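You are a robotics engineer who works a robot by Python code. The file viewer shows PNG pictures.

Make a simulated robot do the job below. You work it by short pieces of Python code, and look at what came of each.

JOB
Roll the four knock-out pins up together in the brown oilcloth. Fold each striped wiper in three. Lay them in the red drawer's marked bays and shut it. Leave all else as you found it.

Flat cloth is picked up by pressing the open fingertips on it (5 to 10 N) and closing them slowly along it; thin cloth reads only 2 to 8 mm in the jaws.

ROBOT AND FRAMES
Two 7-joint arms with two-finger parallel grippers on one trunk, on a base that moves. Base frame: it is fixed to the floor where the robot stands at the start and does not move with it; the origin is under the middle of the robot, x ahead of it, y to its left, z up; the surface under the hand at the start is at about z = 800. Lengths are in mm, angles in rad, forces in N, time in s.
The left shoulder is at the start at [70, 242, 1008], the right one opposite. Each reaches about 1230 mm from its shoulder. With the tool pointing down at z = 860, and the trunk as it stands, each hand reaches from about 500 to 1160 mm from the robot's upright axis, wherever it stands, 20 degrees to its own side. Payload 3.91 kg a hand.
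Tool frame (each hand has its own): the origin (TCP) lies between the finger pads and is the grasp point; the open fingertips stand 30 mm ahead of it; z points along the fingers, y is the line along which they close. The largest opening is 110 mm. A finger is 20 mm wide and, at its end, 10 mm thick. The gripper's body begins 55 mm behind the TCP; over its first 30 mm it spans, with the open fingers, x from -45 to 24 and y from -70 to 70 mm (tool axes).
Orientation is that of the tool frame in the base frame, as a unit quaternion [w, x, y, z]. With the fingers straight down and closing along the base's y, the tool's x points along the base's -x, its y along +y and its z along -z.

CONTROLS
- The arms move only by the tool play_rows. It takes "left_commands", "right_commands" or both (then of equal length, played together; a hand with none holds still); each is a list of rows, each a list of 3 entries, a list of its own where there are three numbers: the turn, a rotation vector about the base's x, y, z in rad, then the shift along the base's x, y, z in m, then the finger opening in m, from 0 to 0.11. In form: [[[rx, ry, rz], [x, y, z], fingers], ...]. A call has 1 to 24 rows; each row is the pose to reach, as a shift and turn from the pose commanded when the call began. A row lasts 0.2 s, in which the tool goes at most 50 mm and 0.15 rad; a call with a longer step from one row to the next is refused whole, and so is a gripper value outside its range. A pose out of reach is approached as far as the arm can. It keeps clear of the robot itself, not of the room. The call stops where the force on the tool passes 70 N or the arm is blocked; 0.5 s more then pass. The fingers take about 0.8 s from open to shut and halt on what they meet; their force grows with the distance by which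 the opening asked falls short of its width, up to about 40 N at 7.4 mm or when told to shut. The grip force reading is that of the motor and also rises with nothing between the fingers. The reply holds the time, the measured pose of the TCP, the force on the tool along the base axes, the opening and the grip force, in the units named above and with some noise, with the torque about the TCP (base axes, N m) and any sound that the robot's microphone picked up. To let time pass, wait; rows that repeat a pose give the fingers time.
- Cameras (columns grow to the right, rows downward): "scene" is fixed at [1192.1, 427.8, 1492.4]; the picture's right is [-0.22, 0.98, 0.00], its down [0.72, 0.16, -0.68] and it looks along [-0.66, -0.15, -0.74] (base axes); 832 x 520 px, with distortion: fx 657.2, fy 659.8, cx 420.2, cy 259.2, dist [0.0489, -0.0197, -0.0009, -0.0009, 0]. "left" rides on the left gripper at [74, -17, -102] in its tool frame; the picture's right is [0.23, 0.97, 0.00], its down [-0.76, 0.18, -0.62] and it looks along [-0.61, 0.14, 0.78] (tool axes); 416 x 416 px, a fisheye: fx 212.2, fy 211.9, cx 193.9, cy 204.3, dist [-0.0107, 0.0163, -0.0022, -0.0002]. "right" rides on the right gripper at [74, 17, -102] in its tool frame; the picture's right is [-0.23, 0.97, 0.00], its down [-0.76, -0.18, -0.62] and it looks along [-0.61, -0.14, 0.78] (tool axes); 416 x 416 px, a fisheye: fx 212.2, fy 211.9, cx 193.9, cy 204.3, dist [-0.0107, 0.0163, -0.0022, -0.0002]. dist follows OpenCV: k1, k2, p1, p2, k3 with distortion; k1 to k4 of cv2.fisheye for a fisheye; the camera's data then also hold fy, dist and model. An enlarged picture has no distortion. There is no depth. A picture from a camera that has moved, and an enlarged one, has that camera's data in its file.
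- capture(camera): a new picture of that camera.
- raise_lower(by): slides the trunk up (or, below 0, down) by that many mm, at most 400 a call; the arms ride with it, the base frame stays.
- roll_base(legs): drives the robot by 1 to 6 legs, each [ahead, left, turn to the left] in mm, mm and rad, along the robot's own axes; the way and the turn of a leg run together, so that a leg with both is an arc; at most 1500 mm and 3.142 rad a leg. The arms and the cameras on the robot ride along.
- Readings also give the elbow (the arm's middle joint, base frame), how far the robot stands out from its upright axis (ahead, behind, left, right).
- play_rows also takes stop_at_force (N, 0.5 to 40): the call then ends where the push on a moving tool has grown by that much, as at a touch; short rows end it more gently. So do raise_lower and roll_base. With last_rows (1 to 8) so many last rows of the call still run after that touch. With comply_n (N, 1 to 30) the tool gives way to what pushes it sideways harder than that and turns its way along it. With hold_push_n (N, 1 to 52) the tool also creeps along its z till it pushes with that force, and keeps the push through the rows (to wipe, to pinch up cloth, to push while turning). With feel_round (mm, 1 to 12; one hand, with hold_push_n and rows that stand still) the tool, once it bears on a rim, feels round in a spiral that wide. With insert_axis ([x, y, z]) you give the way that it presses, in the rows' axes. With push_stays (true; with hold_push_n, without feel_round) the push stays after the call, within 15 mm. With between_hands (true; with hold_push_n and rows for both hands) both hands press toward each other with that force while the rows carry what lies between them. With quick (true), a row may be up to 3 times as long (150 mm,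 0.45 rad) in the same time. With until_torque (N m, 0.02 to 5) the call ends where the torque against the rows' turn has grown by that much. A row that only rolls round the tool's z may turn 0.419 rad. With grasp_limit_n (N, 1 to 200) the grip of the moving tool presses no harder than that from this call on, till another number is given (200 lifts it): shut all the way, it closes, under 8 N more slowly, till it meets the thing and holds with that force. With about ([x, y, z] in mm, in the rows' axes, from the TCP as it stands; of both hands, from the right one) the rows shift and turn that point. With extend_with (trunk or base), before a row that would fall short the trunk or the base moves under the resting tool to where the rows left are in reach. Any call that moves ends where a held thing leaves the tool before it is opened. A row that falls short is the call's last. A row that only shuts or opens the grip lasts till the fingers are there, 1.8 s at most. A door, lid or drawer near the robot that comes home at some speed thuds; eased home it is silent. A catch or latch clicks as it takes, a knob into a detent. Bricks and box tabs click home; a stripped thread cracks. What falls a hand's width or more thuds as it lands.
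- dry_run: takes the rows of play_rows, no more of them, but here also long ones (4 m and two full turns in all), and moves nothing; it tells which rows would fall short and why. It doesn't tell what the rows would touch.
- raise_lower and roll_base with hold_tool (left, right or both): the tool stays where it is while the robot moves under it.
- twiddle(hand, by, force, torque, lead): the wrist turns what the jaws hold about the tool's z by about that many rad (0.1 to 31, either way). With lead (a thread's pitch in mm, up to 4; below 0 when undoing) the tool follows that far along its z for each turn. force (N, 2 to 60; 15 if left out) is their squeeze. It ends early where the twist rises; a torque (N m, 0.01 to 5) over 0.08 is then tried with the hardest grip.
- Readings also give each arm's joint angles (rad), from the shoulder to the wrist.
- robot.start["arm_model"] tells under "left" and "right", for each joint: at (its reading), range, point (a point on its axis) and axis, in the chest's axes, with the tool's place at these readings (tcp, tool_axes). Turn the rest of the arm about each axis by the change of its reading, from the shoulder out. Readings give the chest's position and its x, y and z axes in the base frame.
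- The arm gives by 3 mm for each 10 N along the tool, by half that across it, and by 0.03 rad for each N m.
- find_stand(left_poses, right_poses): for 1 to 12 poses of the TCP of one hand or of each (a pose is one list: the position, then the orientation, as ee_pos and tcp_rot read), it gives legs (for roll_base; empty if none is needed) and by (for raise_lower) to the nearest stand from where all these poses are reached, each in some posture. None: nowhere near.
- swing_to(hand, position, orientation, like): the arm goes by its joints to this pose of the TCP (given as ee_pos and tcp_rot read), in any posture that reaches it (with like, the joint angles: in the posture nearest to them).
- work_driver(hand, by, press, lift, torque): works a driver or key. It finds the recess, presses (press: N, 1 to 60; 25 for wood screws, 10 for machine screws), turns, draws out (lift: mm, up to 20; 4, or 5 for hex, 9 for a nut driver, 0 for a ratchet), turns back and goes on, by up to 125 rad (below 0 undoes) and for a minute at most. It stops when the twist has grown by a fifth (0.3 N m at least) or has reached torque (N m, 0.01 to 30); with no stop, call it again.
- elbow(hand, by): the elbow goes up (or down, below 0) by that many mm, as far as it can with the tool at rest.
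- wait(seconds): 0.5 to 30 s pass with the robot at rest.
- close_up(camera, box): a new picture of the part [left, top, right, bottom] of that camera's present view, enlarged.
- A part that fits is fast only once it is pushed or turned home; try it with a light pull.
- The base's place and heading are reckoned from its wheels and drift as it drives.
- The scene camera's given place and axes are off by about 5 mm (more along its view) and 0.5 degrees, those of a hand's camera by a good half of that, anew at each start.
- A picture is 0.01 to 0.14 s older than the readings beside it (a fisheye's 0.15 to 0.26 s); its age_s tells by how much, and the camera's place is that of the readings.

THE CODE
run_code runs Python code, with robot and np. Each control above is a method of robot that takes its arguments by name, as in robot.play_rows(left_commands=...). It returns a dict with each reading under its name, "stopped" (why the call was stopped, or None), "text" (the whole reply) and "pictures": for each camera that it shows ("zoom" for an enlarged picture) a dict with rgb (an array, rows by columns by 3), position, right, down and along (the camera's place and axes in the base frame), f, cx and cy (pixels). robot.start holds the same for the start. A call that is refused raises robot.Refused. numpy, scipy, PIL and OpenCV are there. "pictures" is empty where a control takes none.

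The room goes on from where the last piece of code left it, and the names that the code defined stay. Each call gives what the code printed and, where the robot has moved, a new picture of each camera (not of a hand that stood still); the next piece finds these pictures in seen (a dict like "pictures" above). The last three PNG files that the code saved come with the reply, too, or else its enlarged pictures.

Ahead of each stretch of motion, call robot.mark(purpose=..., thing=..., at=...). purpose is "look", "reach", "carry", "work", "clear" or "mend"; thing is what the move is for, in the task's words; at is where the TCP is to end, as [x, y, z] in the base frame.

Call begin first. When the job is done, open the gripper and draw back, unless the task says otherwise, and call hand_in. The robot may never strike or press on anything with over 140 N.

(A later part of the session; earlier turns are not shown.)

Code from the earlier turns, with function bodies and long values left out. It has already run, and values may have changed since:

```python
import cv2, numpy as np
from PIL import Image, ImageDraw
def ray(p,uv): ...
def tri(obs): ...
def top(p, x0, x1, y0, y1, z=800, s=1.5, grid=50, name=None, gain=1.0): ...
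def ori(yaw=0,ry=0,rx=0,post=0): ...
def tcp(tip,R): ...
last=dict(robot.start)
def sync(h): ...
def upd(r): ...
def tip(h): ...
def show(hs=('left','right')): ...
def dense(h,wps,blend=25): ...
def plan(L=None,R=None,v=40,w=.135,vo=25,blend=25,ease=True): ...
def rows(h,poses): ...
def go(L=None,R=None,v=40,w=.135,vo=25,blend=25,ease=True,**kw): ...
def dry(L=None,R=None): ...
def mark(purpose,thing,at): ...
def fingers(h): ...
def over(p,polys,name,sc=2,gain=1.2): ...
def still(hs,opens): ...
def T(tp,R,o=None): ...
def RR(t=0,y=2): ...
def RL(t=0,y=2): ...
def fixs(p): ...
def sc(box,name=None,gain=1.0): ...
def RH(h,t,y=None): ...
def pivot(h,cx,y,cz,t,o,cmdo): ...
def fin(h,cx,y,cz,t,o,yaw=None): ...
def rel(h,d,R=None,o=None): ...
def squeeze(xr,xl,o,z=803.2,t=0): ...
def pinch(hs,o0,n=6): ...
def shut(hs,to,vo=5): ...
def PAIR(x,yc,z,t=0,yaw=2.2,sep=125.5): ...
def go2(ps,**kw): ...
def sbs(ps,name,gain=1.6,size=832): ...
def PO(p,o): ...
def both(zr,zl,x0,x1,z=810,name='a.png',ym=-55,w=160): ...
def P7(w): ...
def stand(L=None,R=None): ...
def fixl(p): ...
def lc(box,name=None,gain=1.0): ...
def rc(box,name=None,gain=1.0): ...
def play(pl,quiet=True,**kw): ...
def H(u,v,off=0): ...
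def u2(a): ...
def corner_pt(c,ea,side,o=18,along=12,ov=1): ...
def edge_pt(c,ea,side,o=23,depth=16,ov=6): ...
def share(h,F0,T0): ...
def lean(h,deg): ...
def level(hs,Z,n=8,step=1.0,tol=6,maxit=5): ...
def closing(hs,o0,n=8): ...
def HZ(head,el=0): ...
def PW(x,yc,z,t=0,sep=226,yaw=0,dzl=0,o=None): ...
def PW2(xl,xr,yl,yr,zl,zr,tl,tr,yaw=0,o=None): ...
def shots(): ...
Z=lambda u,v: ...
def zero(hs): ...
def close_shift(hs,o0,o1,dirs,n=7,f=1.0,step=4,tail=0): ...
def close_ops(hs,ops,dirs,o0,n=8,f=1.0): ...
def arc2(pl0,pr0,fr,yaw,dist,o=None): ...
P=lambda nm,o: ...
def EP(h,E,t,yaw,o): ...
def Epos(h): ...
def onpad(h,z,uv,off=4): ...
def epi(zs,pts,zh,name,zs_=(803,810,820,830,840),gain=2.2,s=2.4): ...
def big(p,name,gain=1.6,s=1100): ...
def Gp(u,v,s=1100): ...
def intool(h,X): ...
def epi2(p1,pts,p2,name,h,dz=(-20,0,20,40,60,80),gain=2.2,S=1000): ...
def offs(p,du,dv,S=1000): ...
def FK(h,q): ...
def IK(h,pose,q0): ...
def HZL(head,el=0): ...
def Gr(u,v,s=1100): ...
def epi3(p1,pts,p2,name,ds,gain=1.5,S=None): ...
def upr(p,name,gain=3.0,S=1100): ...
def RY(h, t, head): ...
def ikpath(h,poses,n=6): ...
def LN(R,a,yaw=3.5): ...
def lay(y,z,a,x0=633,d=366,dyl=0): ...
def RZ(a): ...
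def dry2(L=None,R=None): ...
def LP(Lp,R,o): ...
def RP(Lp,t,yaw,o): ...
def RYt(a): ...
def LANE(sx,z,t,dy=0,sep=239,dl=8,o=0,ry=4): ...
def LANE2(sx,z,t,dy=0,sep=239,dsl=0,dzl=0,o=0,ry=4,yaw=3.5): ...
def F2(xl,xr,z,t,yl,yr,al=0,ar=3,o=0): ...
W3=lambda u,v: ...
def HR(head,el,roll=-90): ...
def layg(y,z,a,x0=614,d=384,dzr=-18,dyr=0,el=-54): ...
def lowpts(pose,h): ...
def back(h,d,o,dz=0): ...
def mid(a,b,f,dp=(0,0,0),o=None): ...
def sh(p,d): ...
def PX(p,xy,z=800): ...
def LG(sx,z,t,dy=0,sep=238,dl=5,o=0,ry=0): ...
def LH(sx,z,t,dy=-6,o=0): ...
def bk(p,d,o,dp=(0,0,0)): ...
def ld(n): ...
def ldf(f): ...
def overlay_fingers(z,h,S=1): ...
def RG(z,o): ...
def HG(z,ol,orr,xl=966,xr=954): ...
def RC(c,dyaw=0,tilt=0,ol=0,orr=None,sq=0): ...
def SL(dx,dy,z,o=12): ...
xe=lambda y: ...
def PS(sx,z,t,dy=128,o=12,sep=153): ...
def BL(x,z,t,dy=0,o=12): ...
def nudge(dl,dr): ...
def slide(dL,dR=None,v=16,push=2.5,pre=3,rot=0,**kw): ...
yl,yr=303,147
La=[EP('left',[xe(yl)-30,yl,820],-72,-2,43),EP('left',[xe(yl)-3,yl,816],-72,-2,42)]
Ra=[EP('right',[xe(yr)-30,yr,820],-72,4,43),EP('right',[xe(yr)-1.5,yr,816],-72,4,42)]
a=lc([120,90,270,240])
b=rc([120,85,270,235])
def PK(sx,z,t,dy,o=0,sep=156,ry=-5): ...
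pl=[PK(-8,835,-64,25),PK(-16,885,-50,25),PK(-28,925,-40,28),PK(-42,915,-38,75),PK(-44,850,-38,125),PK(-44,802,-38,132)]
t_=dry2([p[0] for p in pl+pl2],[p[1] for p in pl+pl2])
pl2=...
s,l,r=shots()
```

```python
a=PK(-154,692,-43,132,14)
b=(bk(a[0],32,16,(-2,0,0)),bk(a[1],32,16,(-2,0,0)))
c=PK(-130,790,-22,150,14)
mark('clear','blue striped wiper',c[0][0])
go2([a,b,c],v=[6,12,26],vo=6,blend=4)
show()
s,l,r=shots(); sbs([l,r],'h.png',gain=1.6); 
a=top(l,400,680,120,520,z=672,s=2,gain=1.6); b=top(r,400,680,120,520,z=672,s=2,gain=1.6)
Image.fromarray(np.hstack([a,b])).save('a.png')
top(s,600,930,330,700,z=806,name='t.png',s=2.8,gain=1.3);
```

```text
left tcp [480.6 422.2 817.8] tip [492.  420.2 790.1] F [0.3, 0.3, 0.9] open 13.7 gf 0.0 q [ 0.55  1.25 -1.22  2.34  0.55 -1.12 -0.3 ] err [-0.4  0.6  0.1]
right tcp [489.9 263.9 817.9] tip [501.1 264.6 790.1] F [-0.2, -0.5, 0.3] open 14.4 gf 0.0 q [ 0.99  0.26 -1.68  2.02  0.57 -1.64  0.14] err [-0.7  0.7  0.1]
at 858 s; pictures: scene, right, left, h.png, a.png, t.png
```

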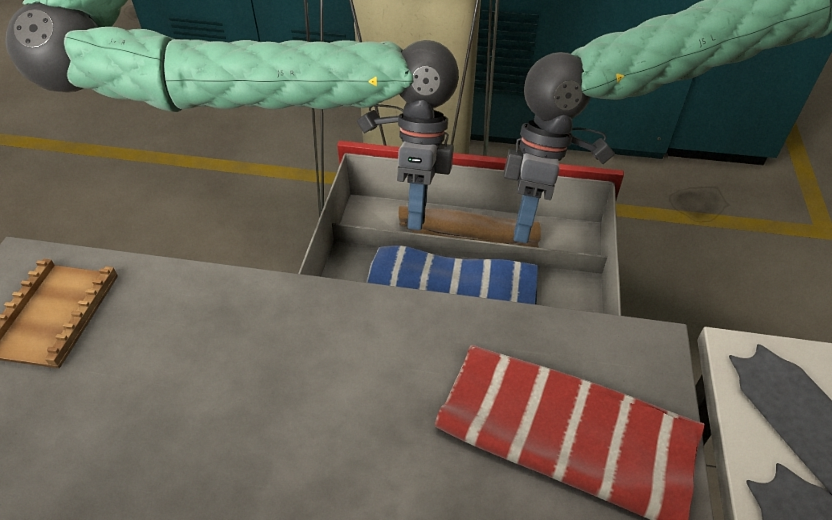

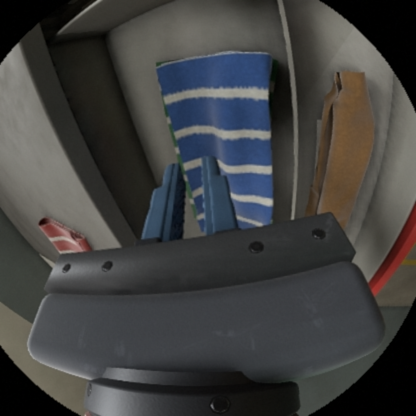

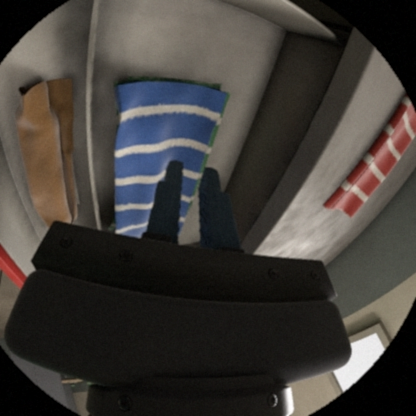

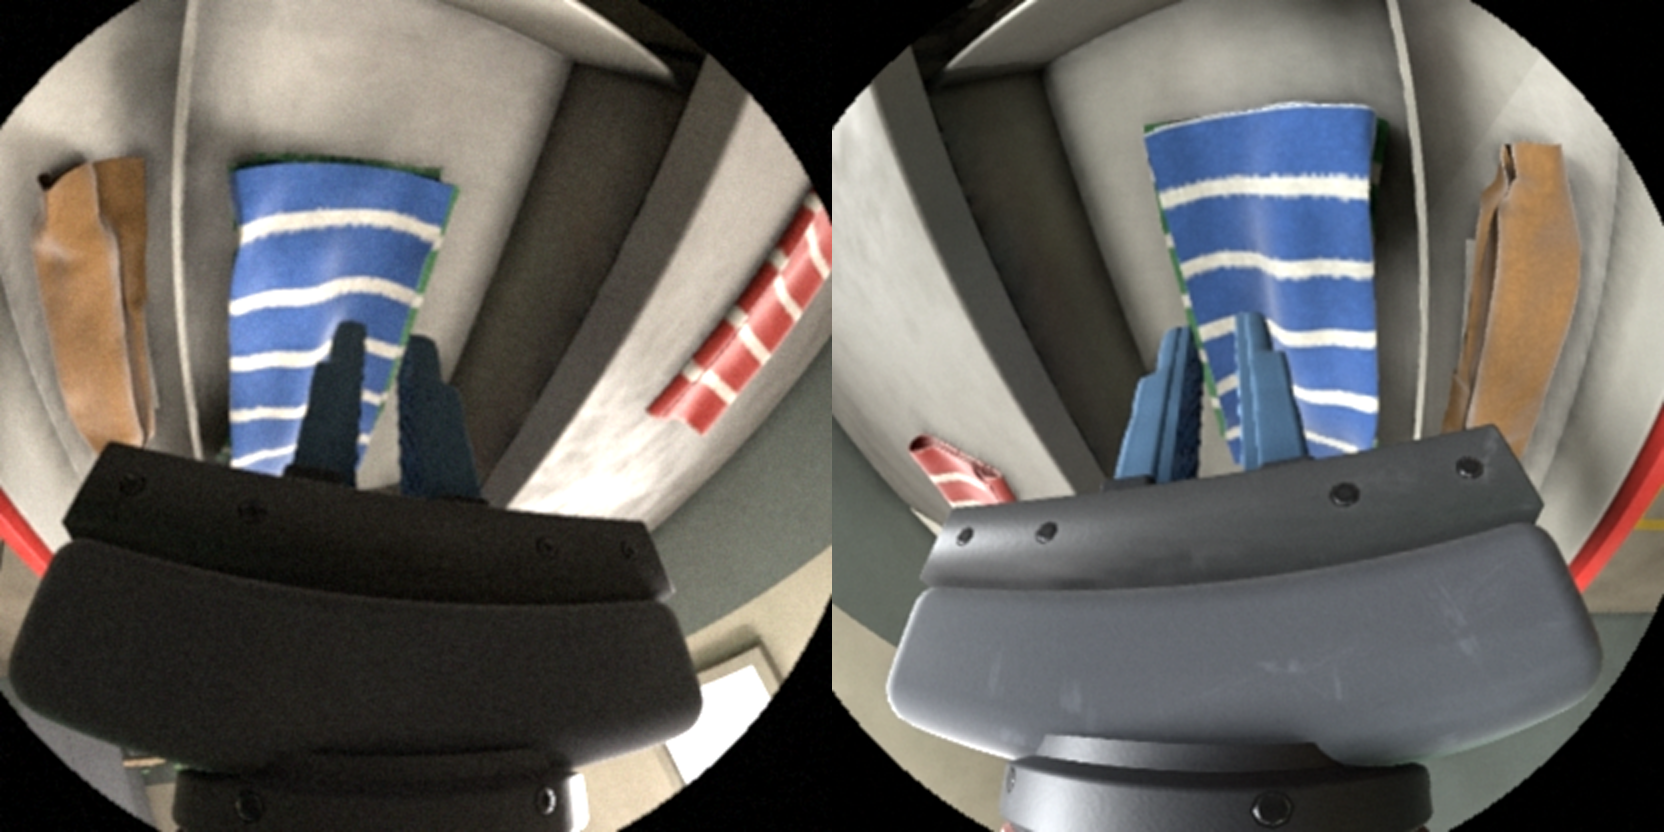

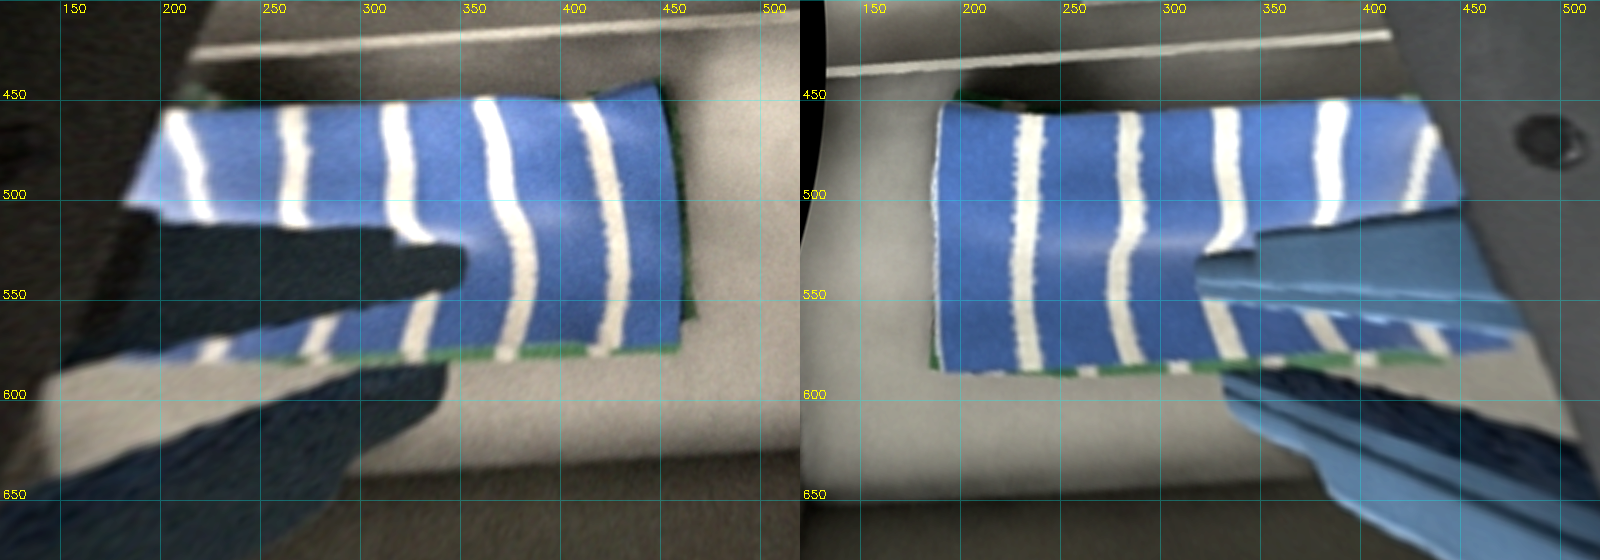

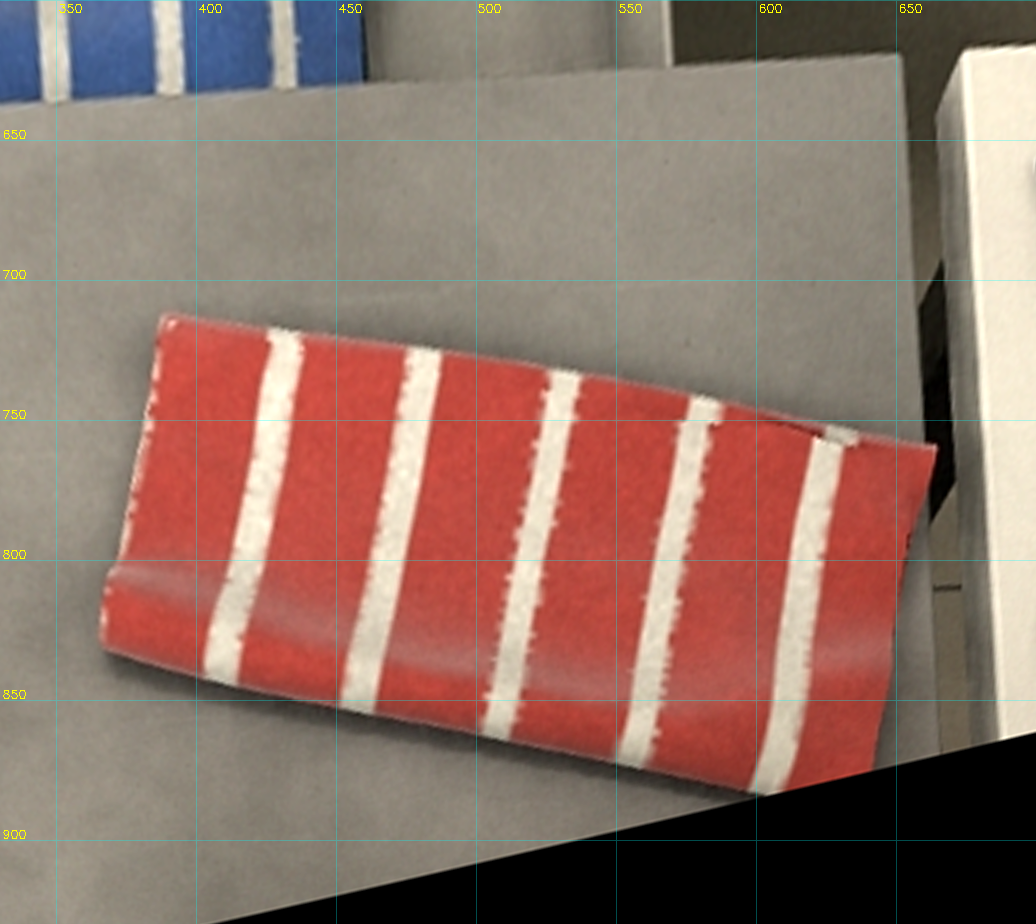

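```python
def RD(z,dx=0): return T([795+dx,586,z],RL(0,-10),12),T([770+dx,440,z],RR(0,-10),12)
ps=[(T([590,490,865],RL(-12,-2),12),T([585,335,865],RR(-12,-2),12)),RD(870,-45),RD(838)]
t_=dry2([p[0] for p in ps+[RD(804)]],[p[1] for p in ps+[RD(804)]]); print(t_)
if 'every row' in t_:
    mark('reach','red striped wiper',RD(804)[0][0])
    go2(ps,v=[34,36,22],blend=25)
    show()
    s,l,r=shots(); sbs([l,r],'h.png',gain=1.5)
    a=top(l,680,920,350,690,z=808,s=2.4,gain=1.5); b=top(r,680,920,350,690,z=808,s=2.4,gain=1.5)
    Image.fromarray(np.hstack([a,b])).save('a.png')
```

```text
every row is in reach
left tcp [794.5 586.2 867.6] tip [794.5 586.2 837.6] F [0.7, 0.6, 0.8] open 13.7 gf 0.1 q [ 0.96  0.97 -1.13  1.5   1.24 -1.47 -1.27] err [-0.5  0.2 -0.4]
right tcp [769.3 439.8 867.3] tip [769.4 439.8 837.3] F [0.0, -0.3, -0.3] open 11.5 gf 0.0 q [ 1.13 -0.17 -1.36  1.02  1.04 -1.56 -0.25] err [-0.7 -0.2 -0.7]
at 861 s; pictures: scene, right, left, h.png, a.png
```

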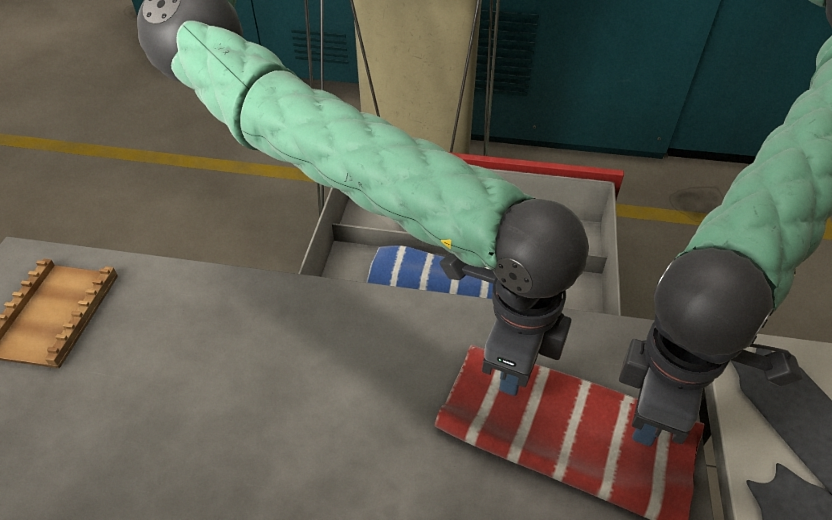

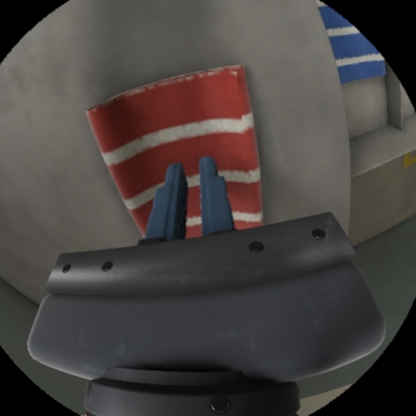

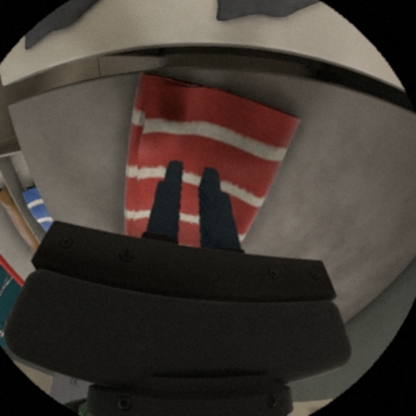

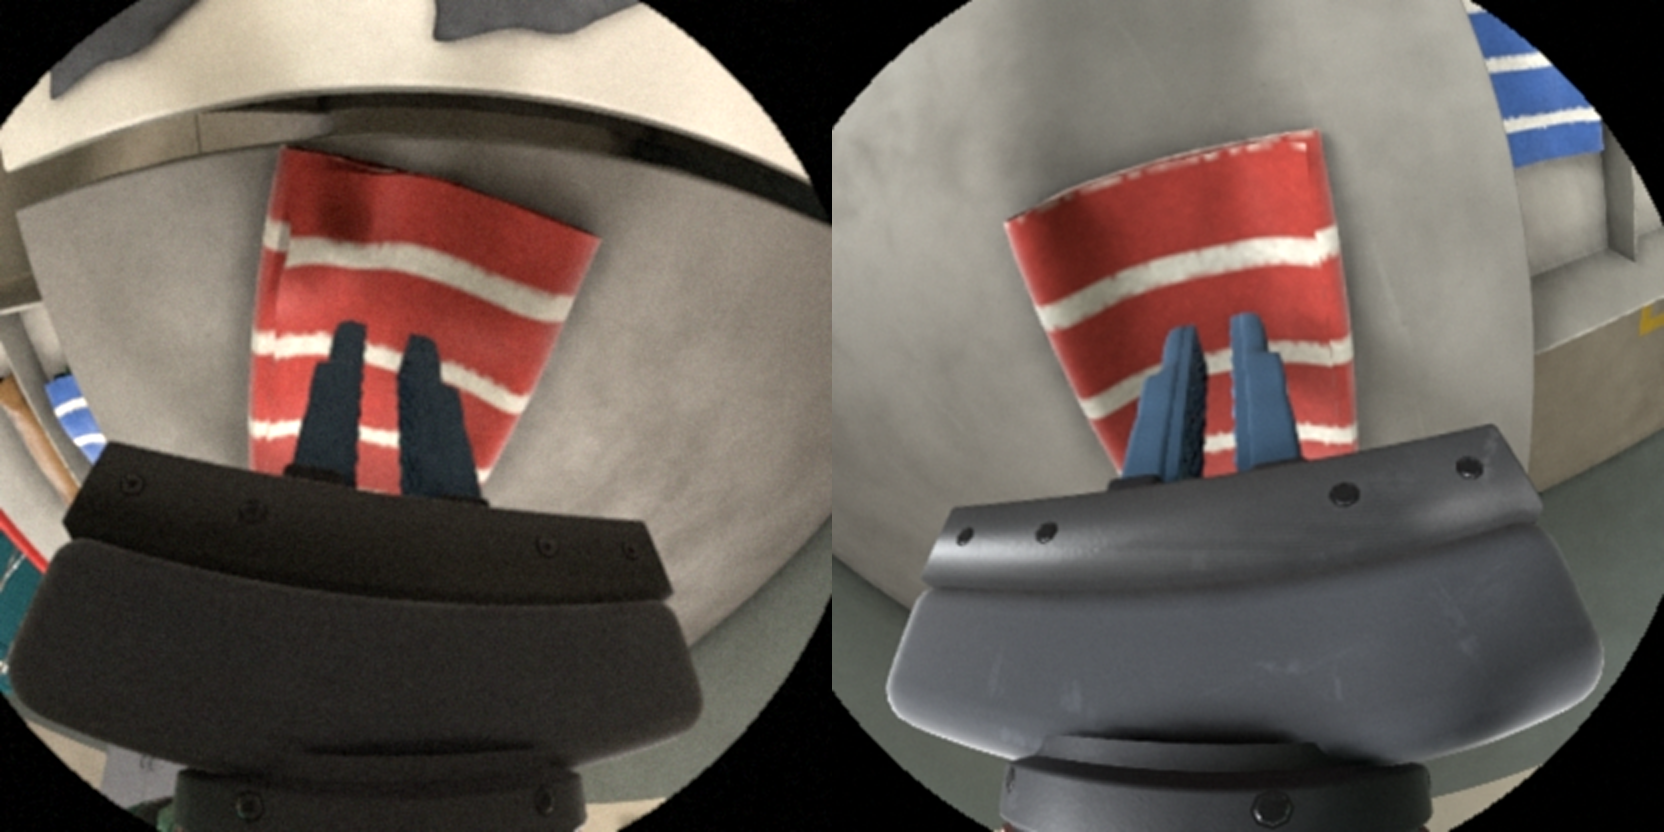

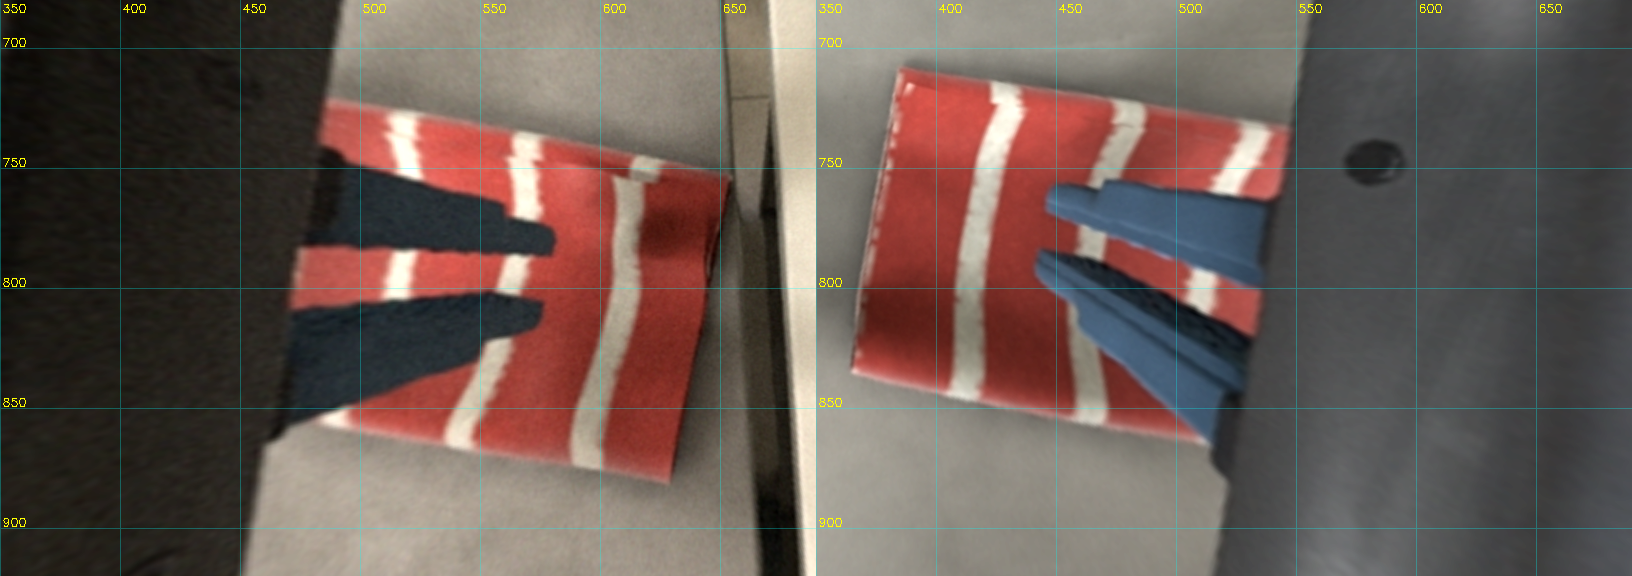

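```python
mark('reach','red striped wiper',RD(804)[0][0])
go2([RD(815),RD(804.5)],v=[14,6],blend=4)
mark('carry','red striped wiper',[645,459,833])
slide([(-75,-63),(-149.7,-127)],[(-58.6,-65),(-117.2,-129)],v=15,pre=3,push=2.5,rot=13.4)
show()
s,l,r=shots(); sbs([l,r],'h.png',gain=1.5)
top(s,560,800,200,600,name='t.png',s=2.6,gain=1.3);
```

```text
18 rows
left tcp [644.7 459.4 832.7] tip [644.9 459.5 802.7] F [1.3, 1.0, 3.5] open 12.6 gf 0.1 q [ 0.81  1.03 -1.15  1.92  1.12 -1.45 -0.69] err [0. 0. 0.]
right tcp [652.4 311.4 833.1] tip [652.6 311.4 803.1] F [0.0, -0.3, 1.4] open 11.5 gf 0.2 q [ 1.01  0.14 -1.41  1.56  1.   -1.62 -0.27] err [0. 0. 0.]
at 867 s; pictures: scene, right, left, h.png, t.png
```

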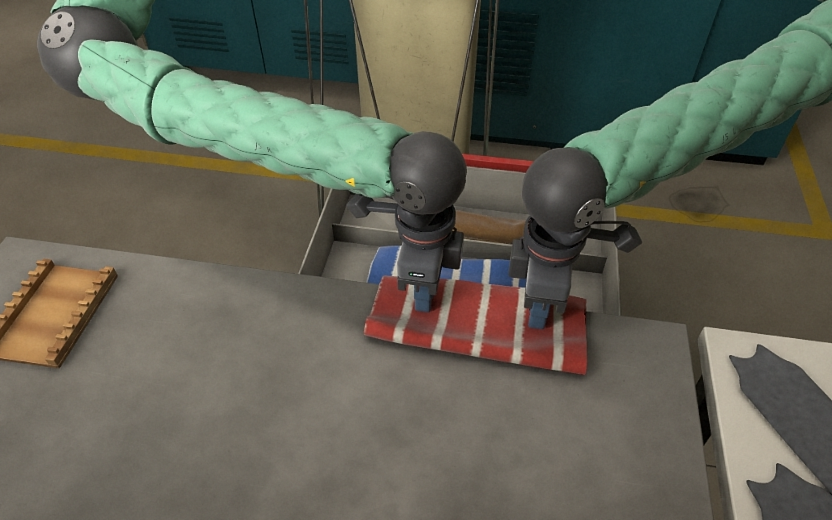

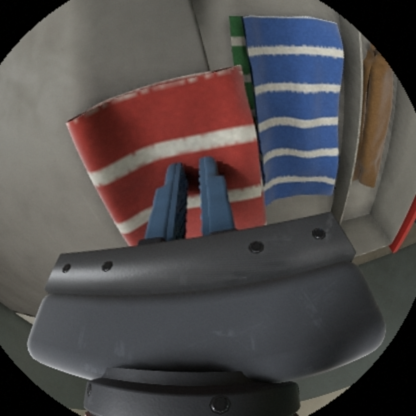

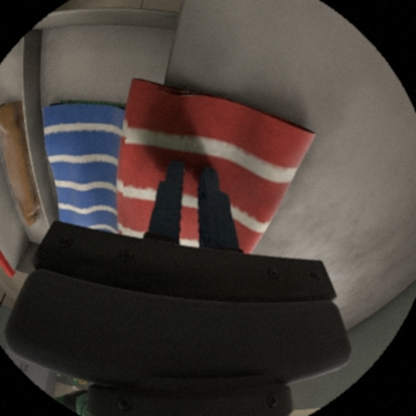

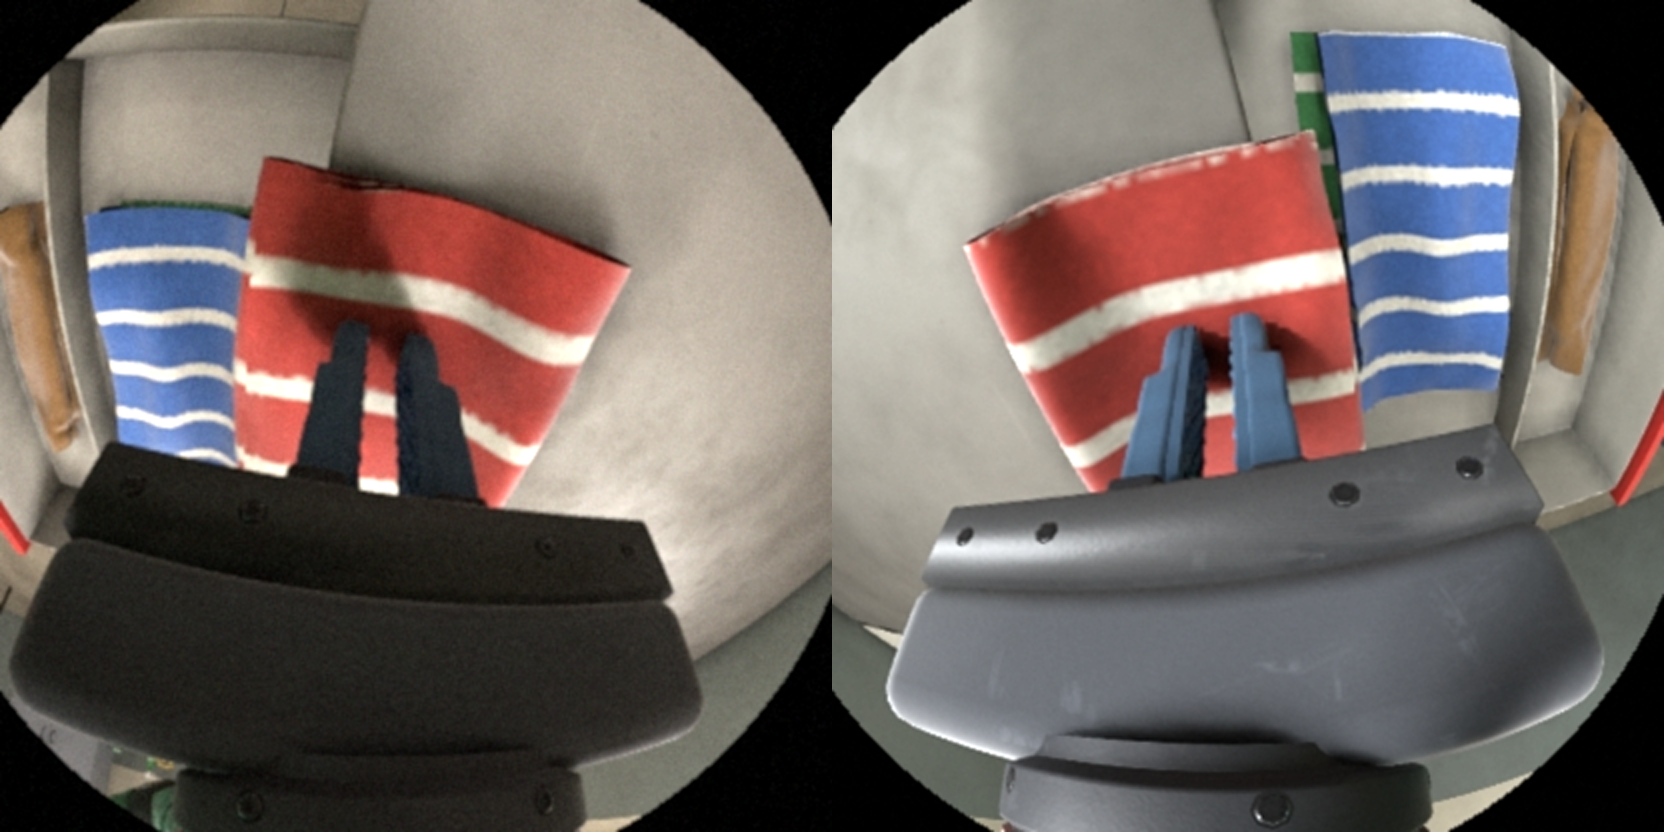

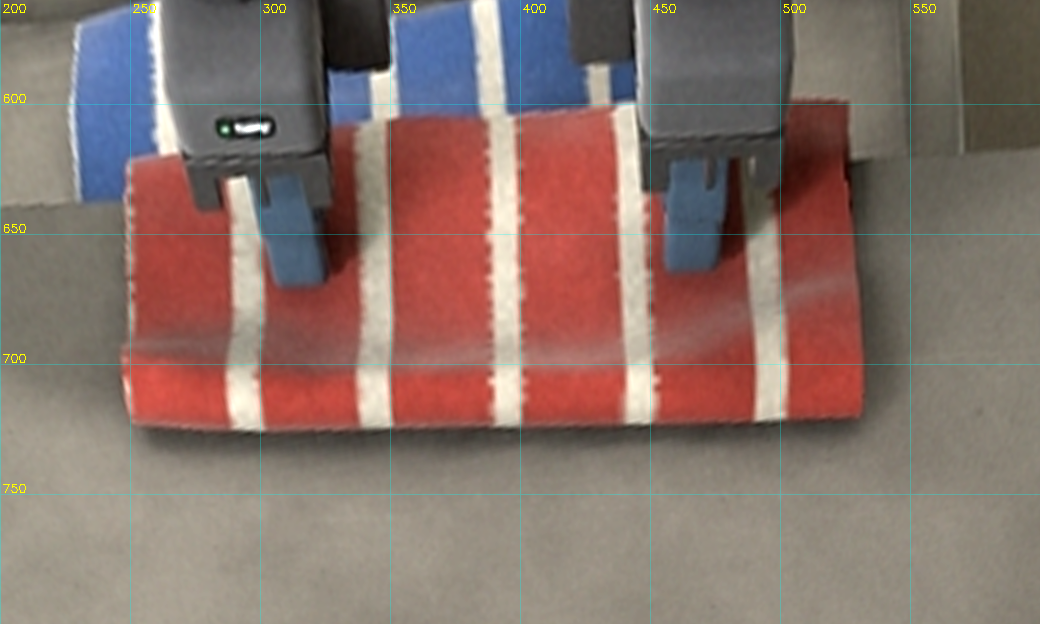

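```python
pl=tip('left'); pr=tip('right'); yl,yr=462,310
Lp_=[T(pl+[-2,0,22],RL(0,3.5),14),T([605,yl,850],RL(-35,1),28),EP('left',[xe(yl)-52,yl,845],-66,0,48),EP('left',[xe(yl)-46,yl,822],-75,0,48)]
Rp_=[T(pr+[-2,0,22],RR(0,3.5),14),T([615,yr,850],RR(-35,4),28),EP('right',[xe(yr)-52,yr,845],-66,4,48),EP('right',[xe(yr)-46,yr,822],-75,4,48)]
t_=dry2(Lp_,Rp_); print(t_)
for a,b in zip(Lp_[-1:],Rp_[-1:]): print(lowpts(a,'left'),lowpts(b,'right'))
if 'every row' in t_:
    mark('reach','red striped wiper',Lp_[-1][0])
    go(L=Lp_,R=Rp_,v=[14,28,28,14],blend=10)
    show()
    s,l,r=shots()
    top(s,560,800,200,600,name='t.png',s=2.6,gain=1.3);
    zl=lc([120,60,280,230]); zr=rc([120,55,280,225]); sbs([zl,zr],'a.png',1.7,800)
```

```text
every row is in reach
[[467.0, 417.0, 753.0], [467.0, 486.0, 753.0], [438.0, 486.0, 761.0]] [[474.0, 347.0, 753.0], [478.0, 279.0, 753.0], [449.0, 277.0, 761.0]]
left tcp [538.  461.9 806.4] tip [566.9 461.9 798.5] F [0.7, 0.6, 1.0] open 46.6 gf 0.1 q [ 0.24  1.2  -1.15  2.18 -0.82 -1.01  0.32] err [ 0.1 -0.1 -0.2]
right tcp [547.9 307.3 806.3] tip [576.8 309.2 798.4] F [1.1, -0.3, 0.9] open 47.4 gf 0.0 q [ 1.01  0.12 -1.98  1.83 -0.35 -1.77  0.32] err [ 0.1 -0.2 -0.3]
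at 870 s; pictures: scene, right, left, t.png, a.png
```

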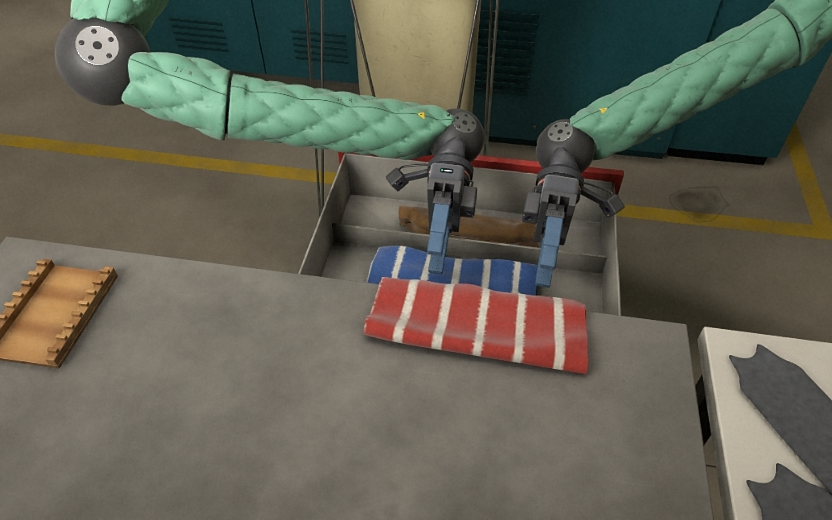

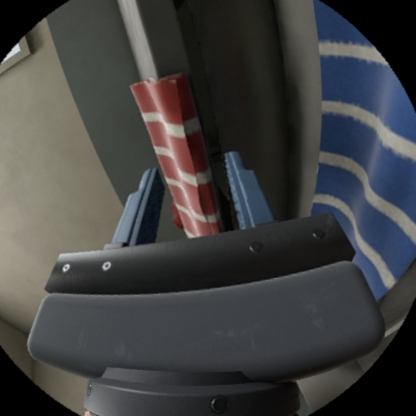

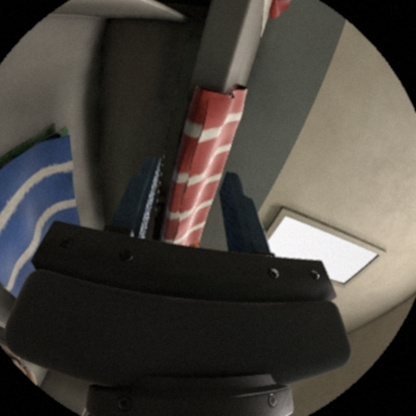

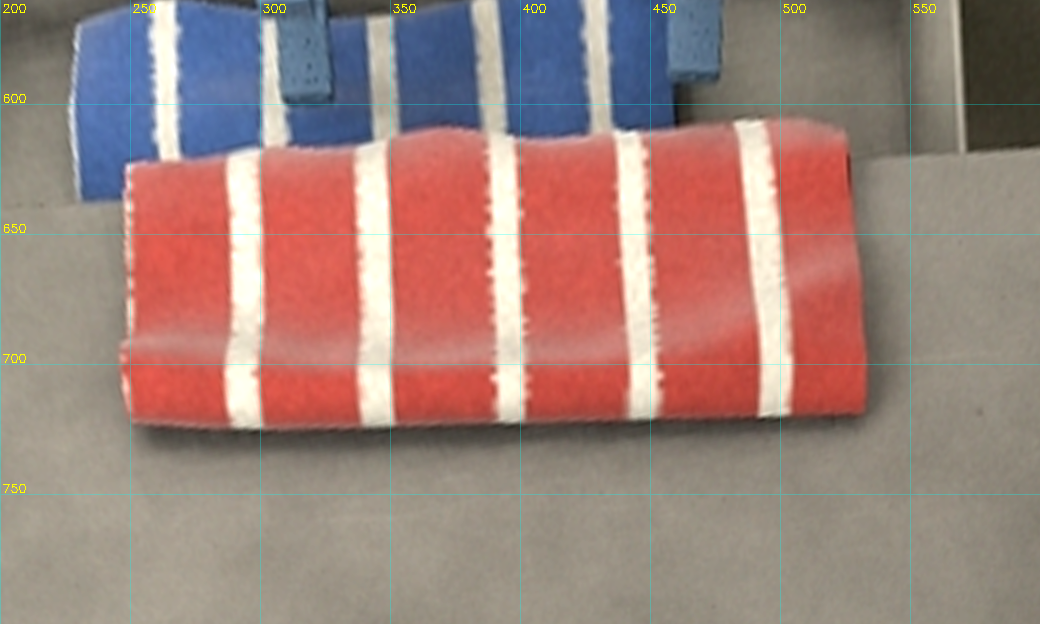

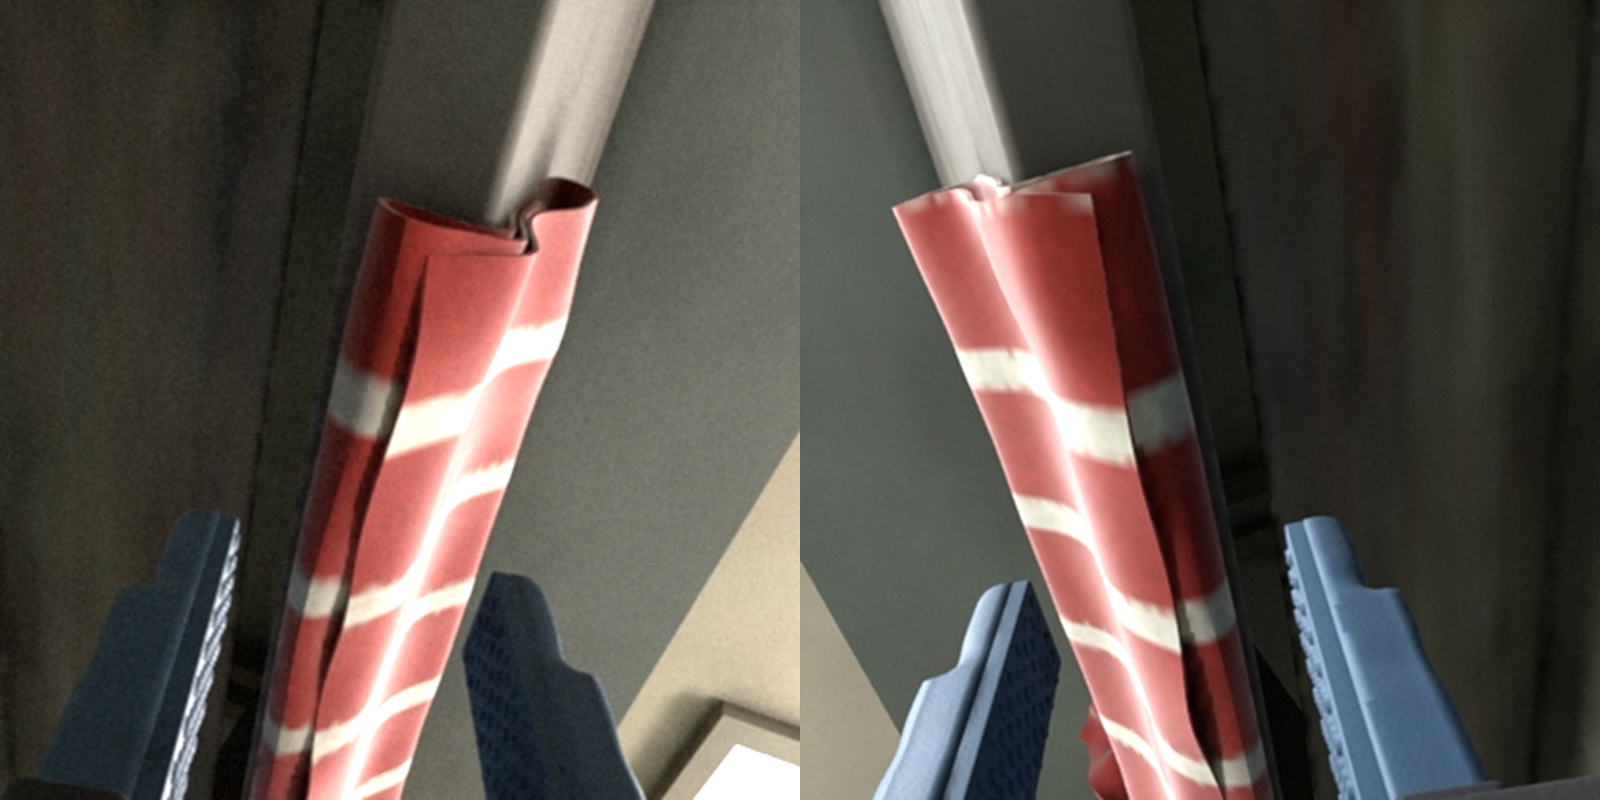

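```python
def ony(p,uv,y):
    d=ray(p,uv)[0]; o=np.array(p['position']); t=(y-o[1])/d[1]; X=o+d*t; return np.round([X[0]-xe(X[1]),X[1],X[2]],1)
k=416/800
for y in(516,520,524): print('L fold',ony(zl,(383*k,198*k),y),'flap',ony(zl,(427*k,257*k),y-6),'edge',ony(zl,(487*k,220*k),y))
for y in(246,250,254): print('R fold',ony(zr,(330*k,152*k),y),'flap',ony(zr,(290*k,195*k),y+3),'edge',ony(zr,(218*k,183*k),y))
# same points seen from both hands: stripe ends on the fold
print(tri([(zl,(290*k,600*k)),(zr,(425*k,790*k))]))
```

```text
L fold [  0.6 516.  776.8] flap [-10.  510.  789.9] edge [ 17.5 516.  796.1]
L fold [-35.  520.  784.9] flap [-35.8 514.  794.1] edge [-21.4 520.  800.4]
L fold [-70.6 524.  793. ] flap [-61.6 518.  798.4] edge [-60.4 524.  804.7]
R fold [ -3.6 246.  778.4] flap [-16.6 249.  790.1] edge [ -0.1 246.  800.3]
R fold [ 34.7 250.  769.9] flap [ 14.  253.  784.9] edge [ 38.8 250.  796.5]
R fold [ 72.9 254.  761.5] flap [ 44.6 257.  779.7] edge [ 77.8 254.  792.7]
(array([620.995, 417.099, 782.088]), [8.2, 8.2])
at 870 s; pictures: none, as the robot has not moved
```

```python
def LO(h,sx,y,z,t,yaw,o):
    R=RH(h,t,yaw); c=R.apply([0,1 if h=='left' else -1,0])   # c points to the upper pad
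    return T(np.array([xe(y)+sx,y,z])+c*o/2,R,o)
yl,yr=458,312
La=[LO('left',-36,yl,767,-81,0,50),LO('left',-4.5,yl,767,-82,0,50)]
Ra=[LO('right',-36,yr,767,-81,4,50),LO('right',-3,yr,767,-82,4,50)]
t_=dry2(La,Ra); print(t_); print(lowpts(La[-1],'left'),lowpts(Ra[-1],'right'))
if 'every row' in t_:
    mark('reach','red striped wiper',La[-1][0])
    go(L=La,R=Ra,v=10,blend=6)
    show()
    s,l,r=shots()
    zl=lc([120,70,280,240]); zr=rc([120,65,280,235]); sbs([zl,zr],'a.png',1.9,800)
```

```text
every row is in reach
[[524.0, 413.0, 734.0], [524.0, 482.0, 734.0], [495.0, 482.0, 738.0]] [[532.0, 351.0, 734.0], [537.0, 282.0, 734.0], [508.0, 280.0, 738.0]]
left tcp [588.2 458.  795.9] tip [617.9 458.  791.5] F [0.2, 0.4, 0.5] open 49.6 gf 0.1 q [ 0.26  1.11 -1.12  2.06 -0.95 -0.98  0.39] err [-0.4  0.  -0. ]
right tcp [599.6 310.3 795.4] tip [629.2 312.3 791. ] F [1.5, -0.8, 1.0] open 50.3 gf 0.1 q [ 1.03  0.1  -2.01  1.71 -0.43 -1.72  0.38] err [-0.   0.1 -0.5]
at 872 s; pictures: scene, right, left, a.png
```

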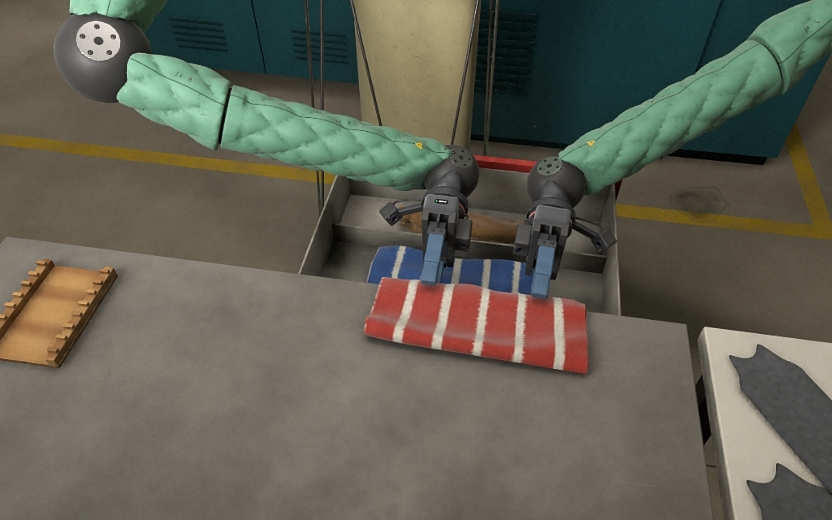

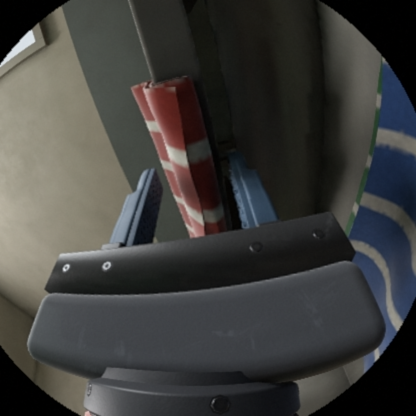

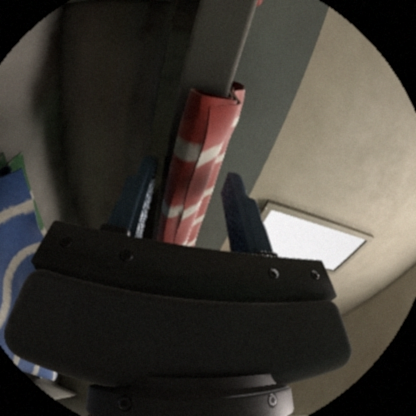

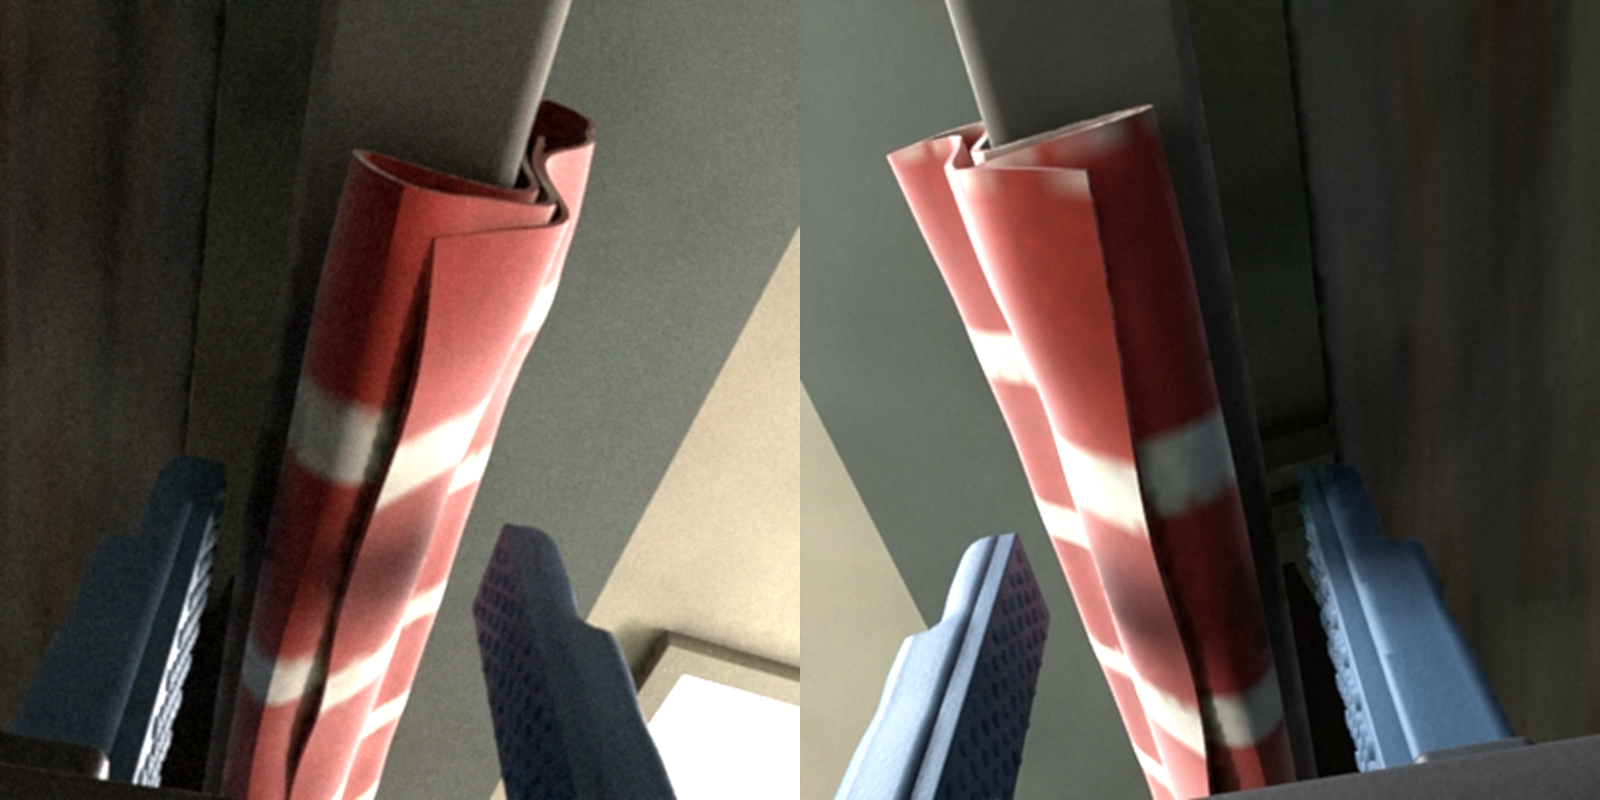

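```python
def SCP(ds,z,o,t=-82): return LO('left',-4.5+ds,yl,z,t,0,o),LO('right',-3+ds,yr,z,t,4,o)
mark('reach','red striped wiper',SCP(0,804,0)[0][0])
go2([SCP(0,778,50),SCP(-5,784,50),SCP(-11,790,50),SCP(-14,795,50)],v=3,blend=2,stop_at_force=6)
show()
zl=lc([120,70,280,240]); zr=rc([120,65,280,235]); sbs([zl,zr],'a.png',1.9,800)
s,l,r=shots(); top(s,560,800,200,600,name='t.png',s=2.6,gain=1.3);
```

```text
left tcp [574.9 458.1 824. ] tip [604.6 458.1 819.6] F [0.8, 0.3, 0.8] open 49.6 gf 0.0 q [ 0.25  1.15 -1.1   2.13 -0.92 -1.01  0.36] err [0.3 0.1 0.1]
right tcp [585.7 310.  823.1] tip [615.3 312.  818.7] F [1.2, -0.4, 1.4] open 50.3 gf 0.0 q [ 1.06  0.11 -2.    1.78 -0.42 -1.76  0.34] err [ 0.1 -0.2 -0.8]
at 875 s; pictures: scene, right, left, a.png, t.png
```

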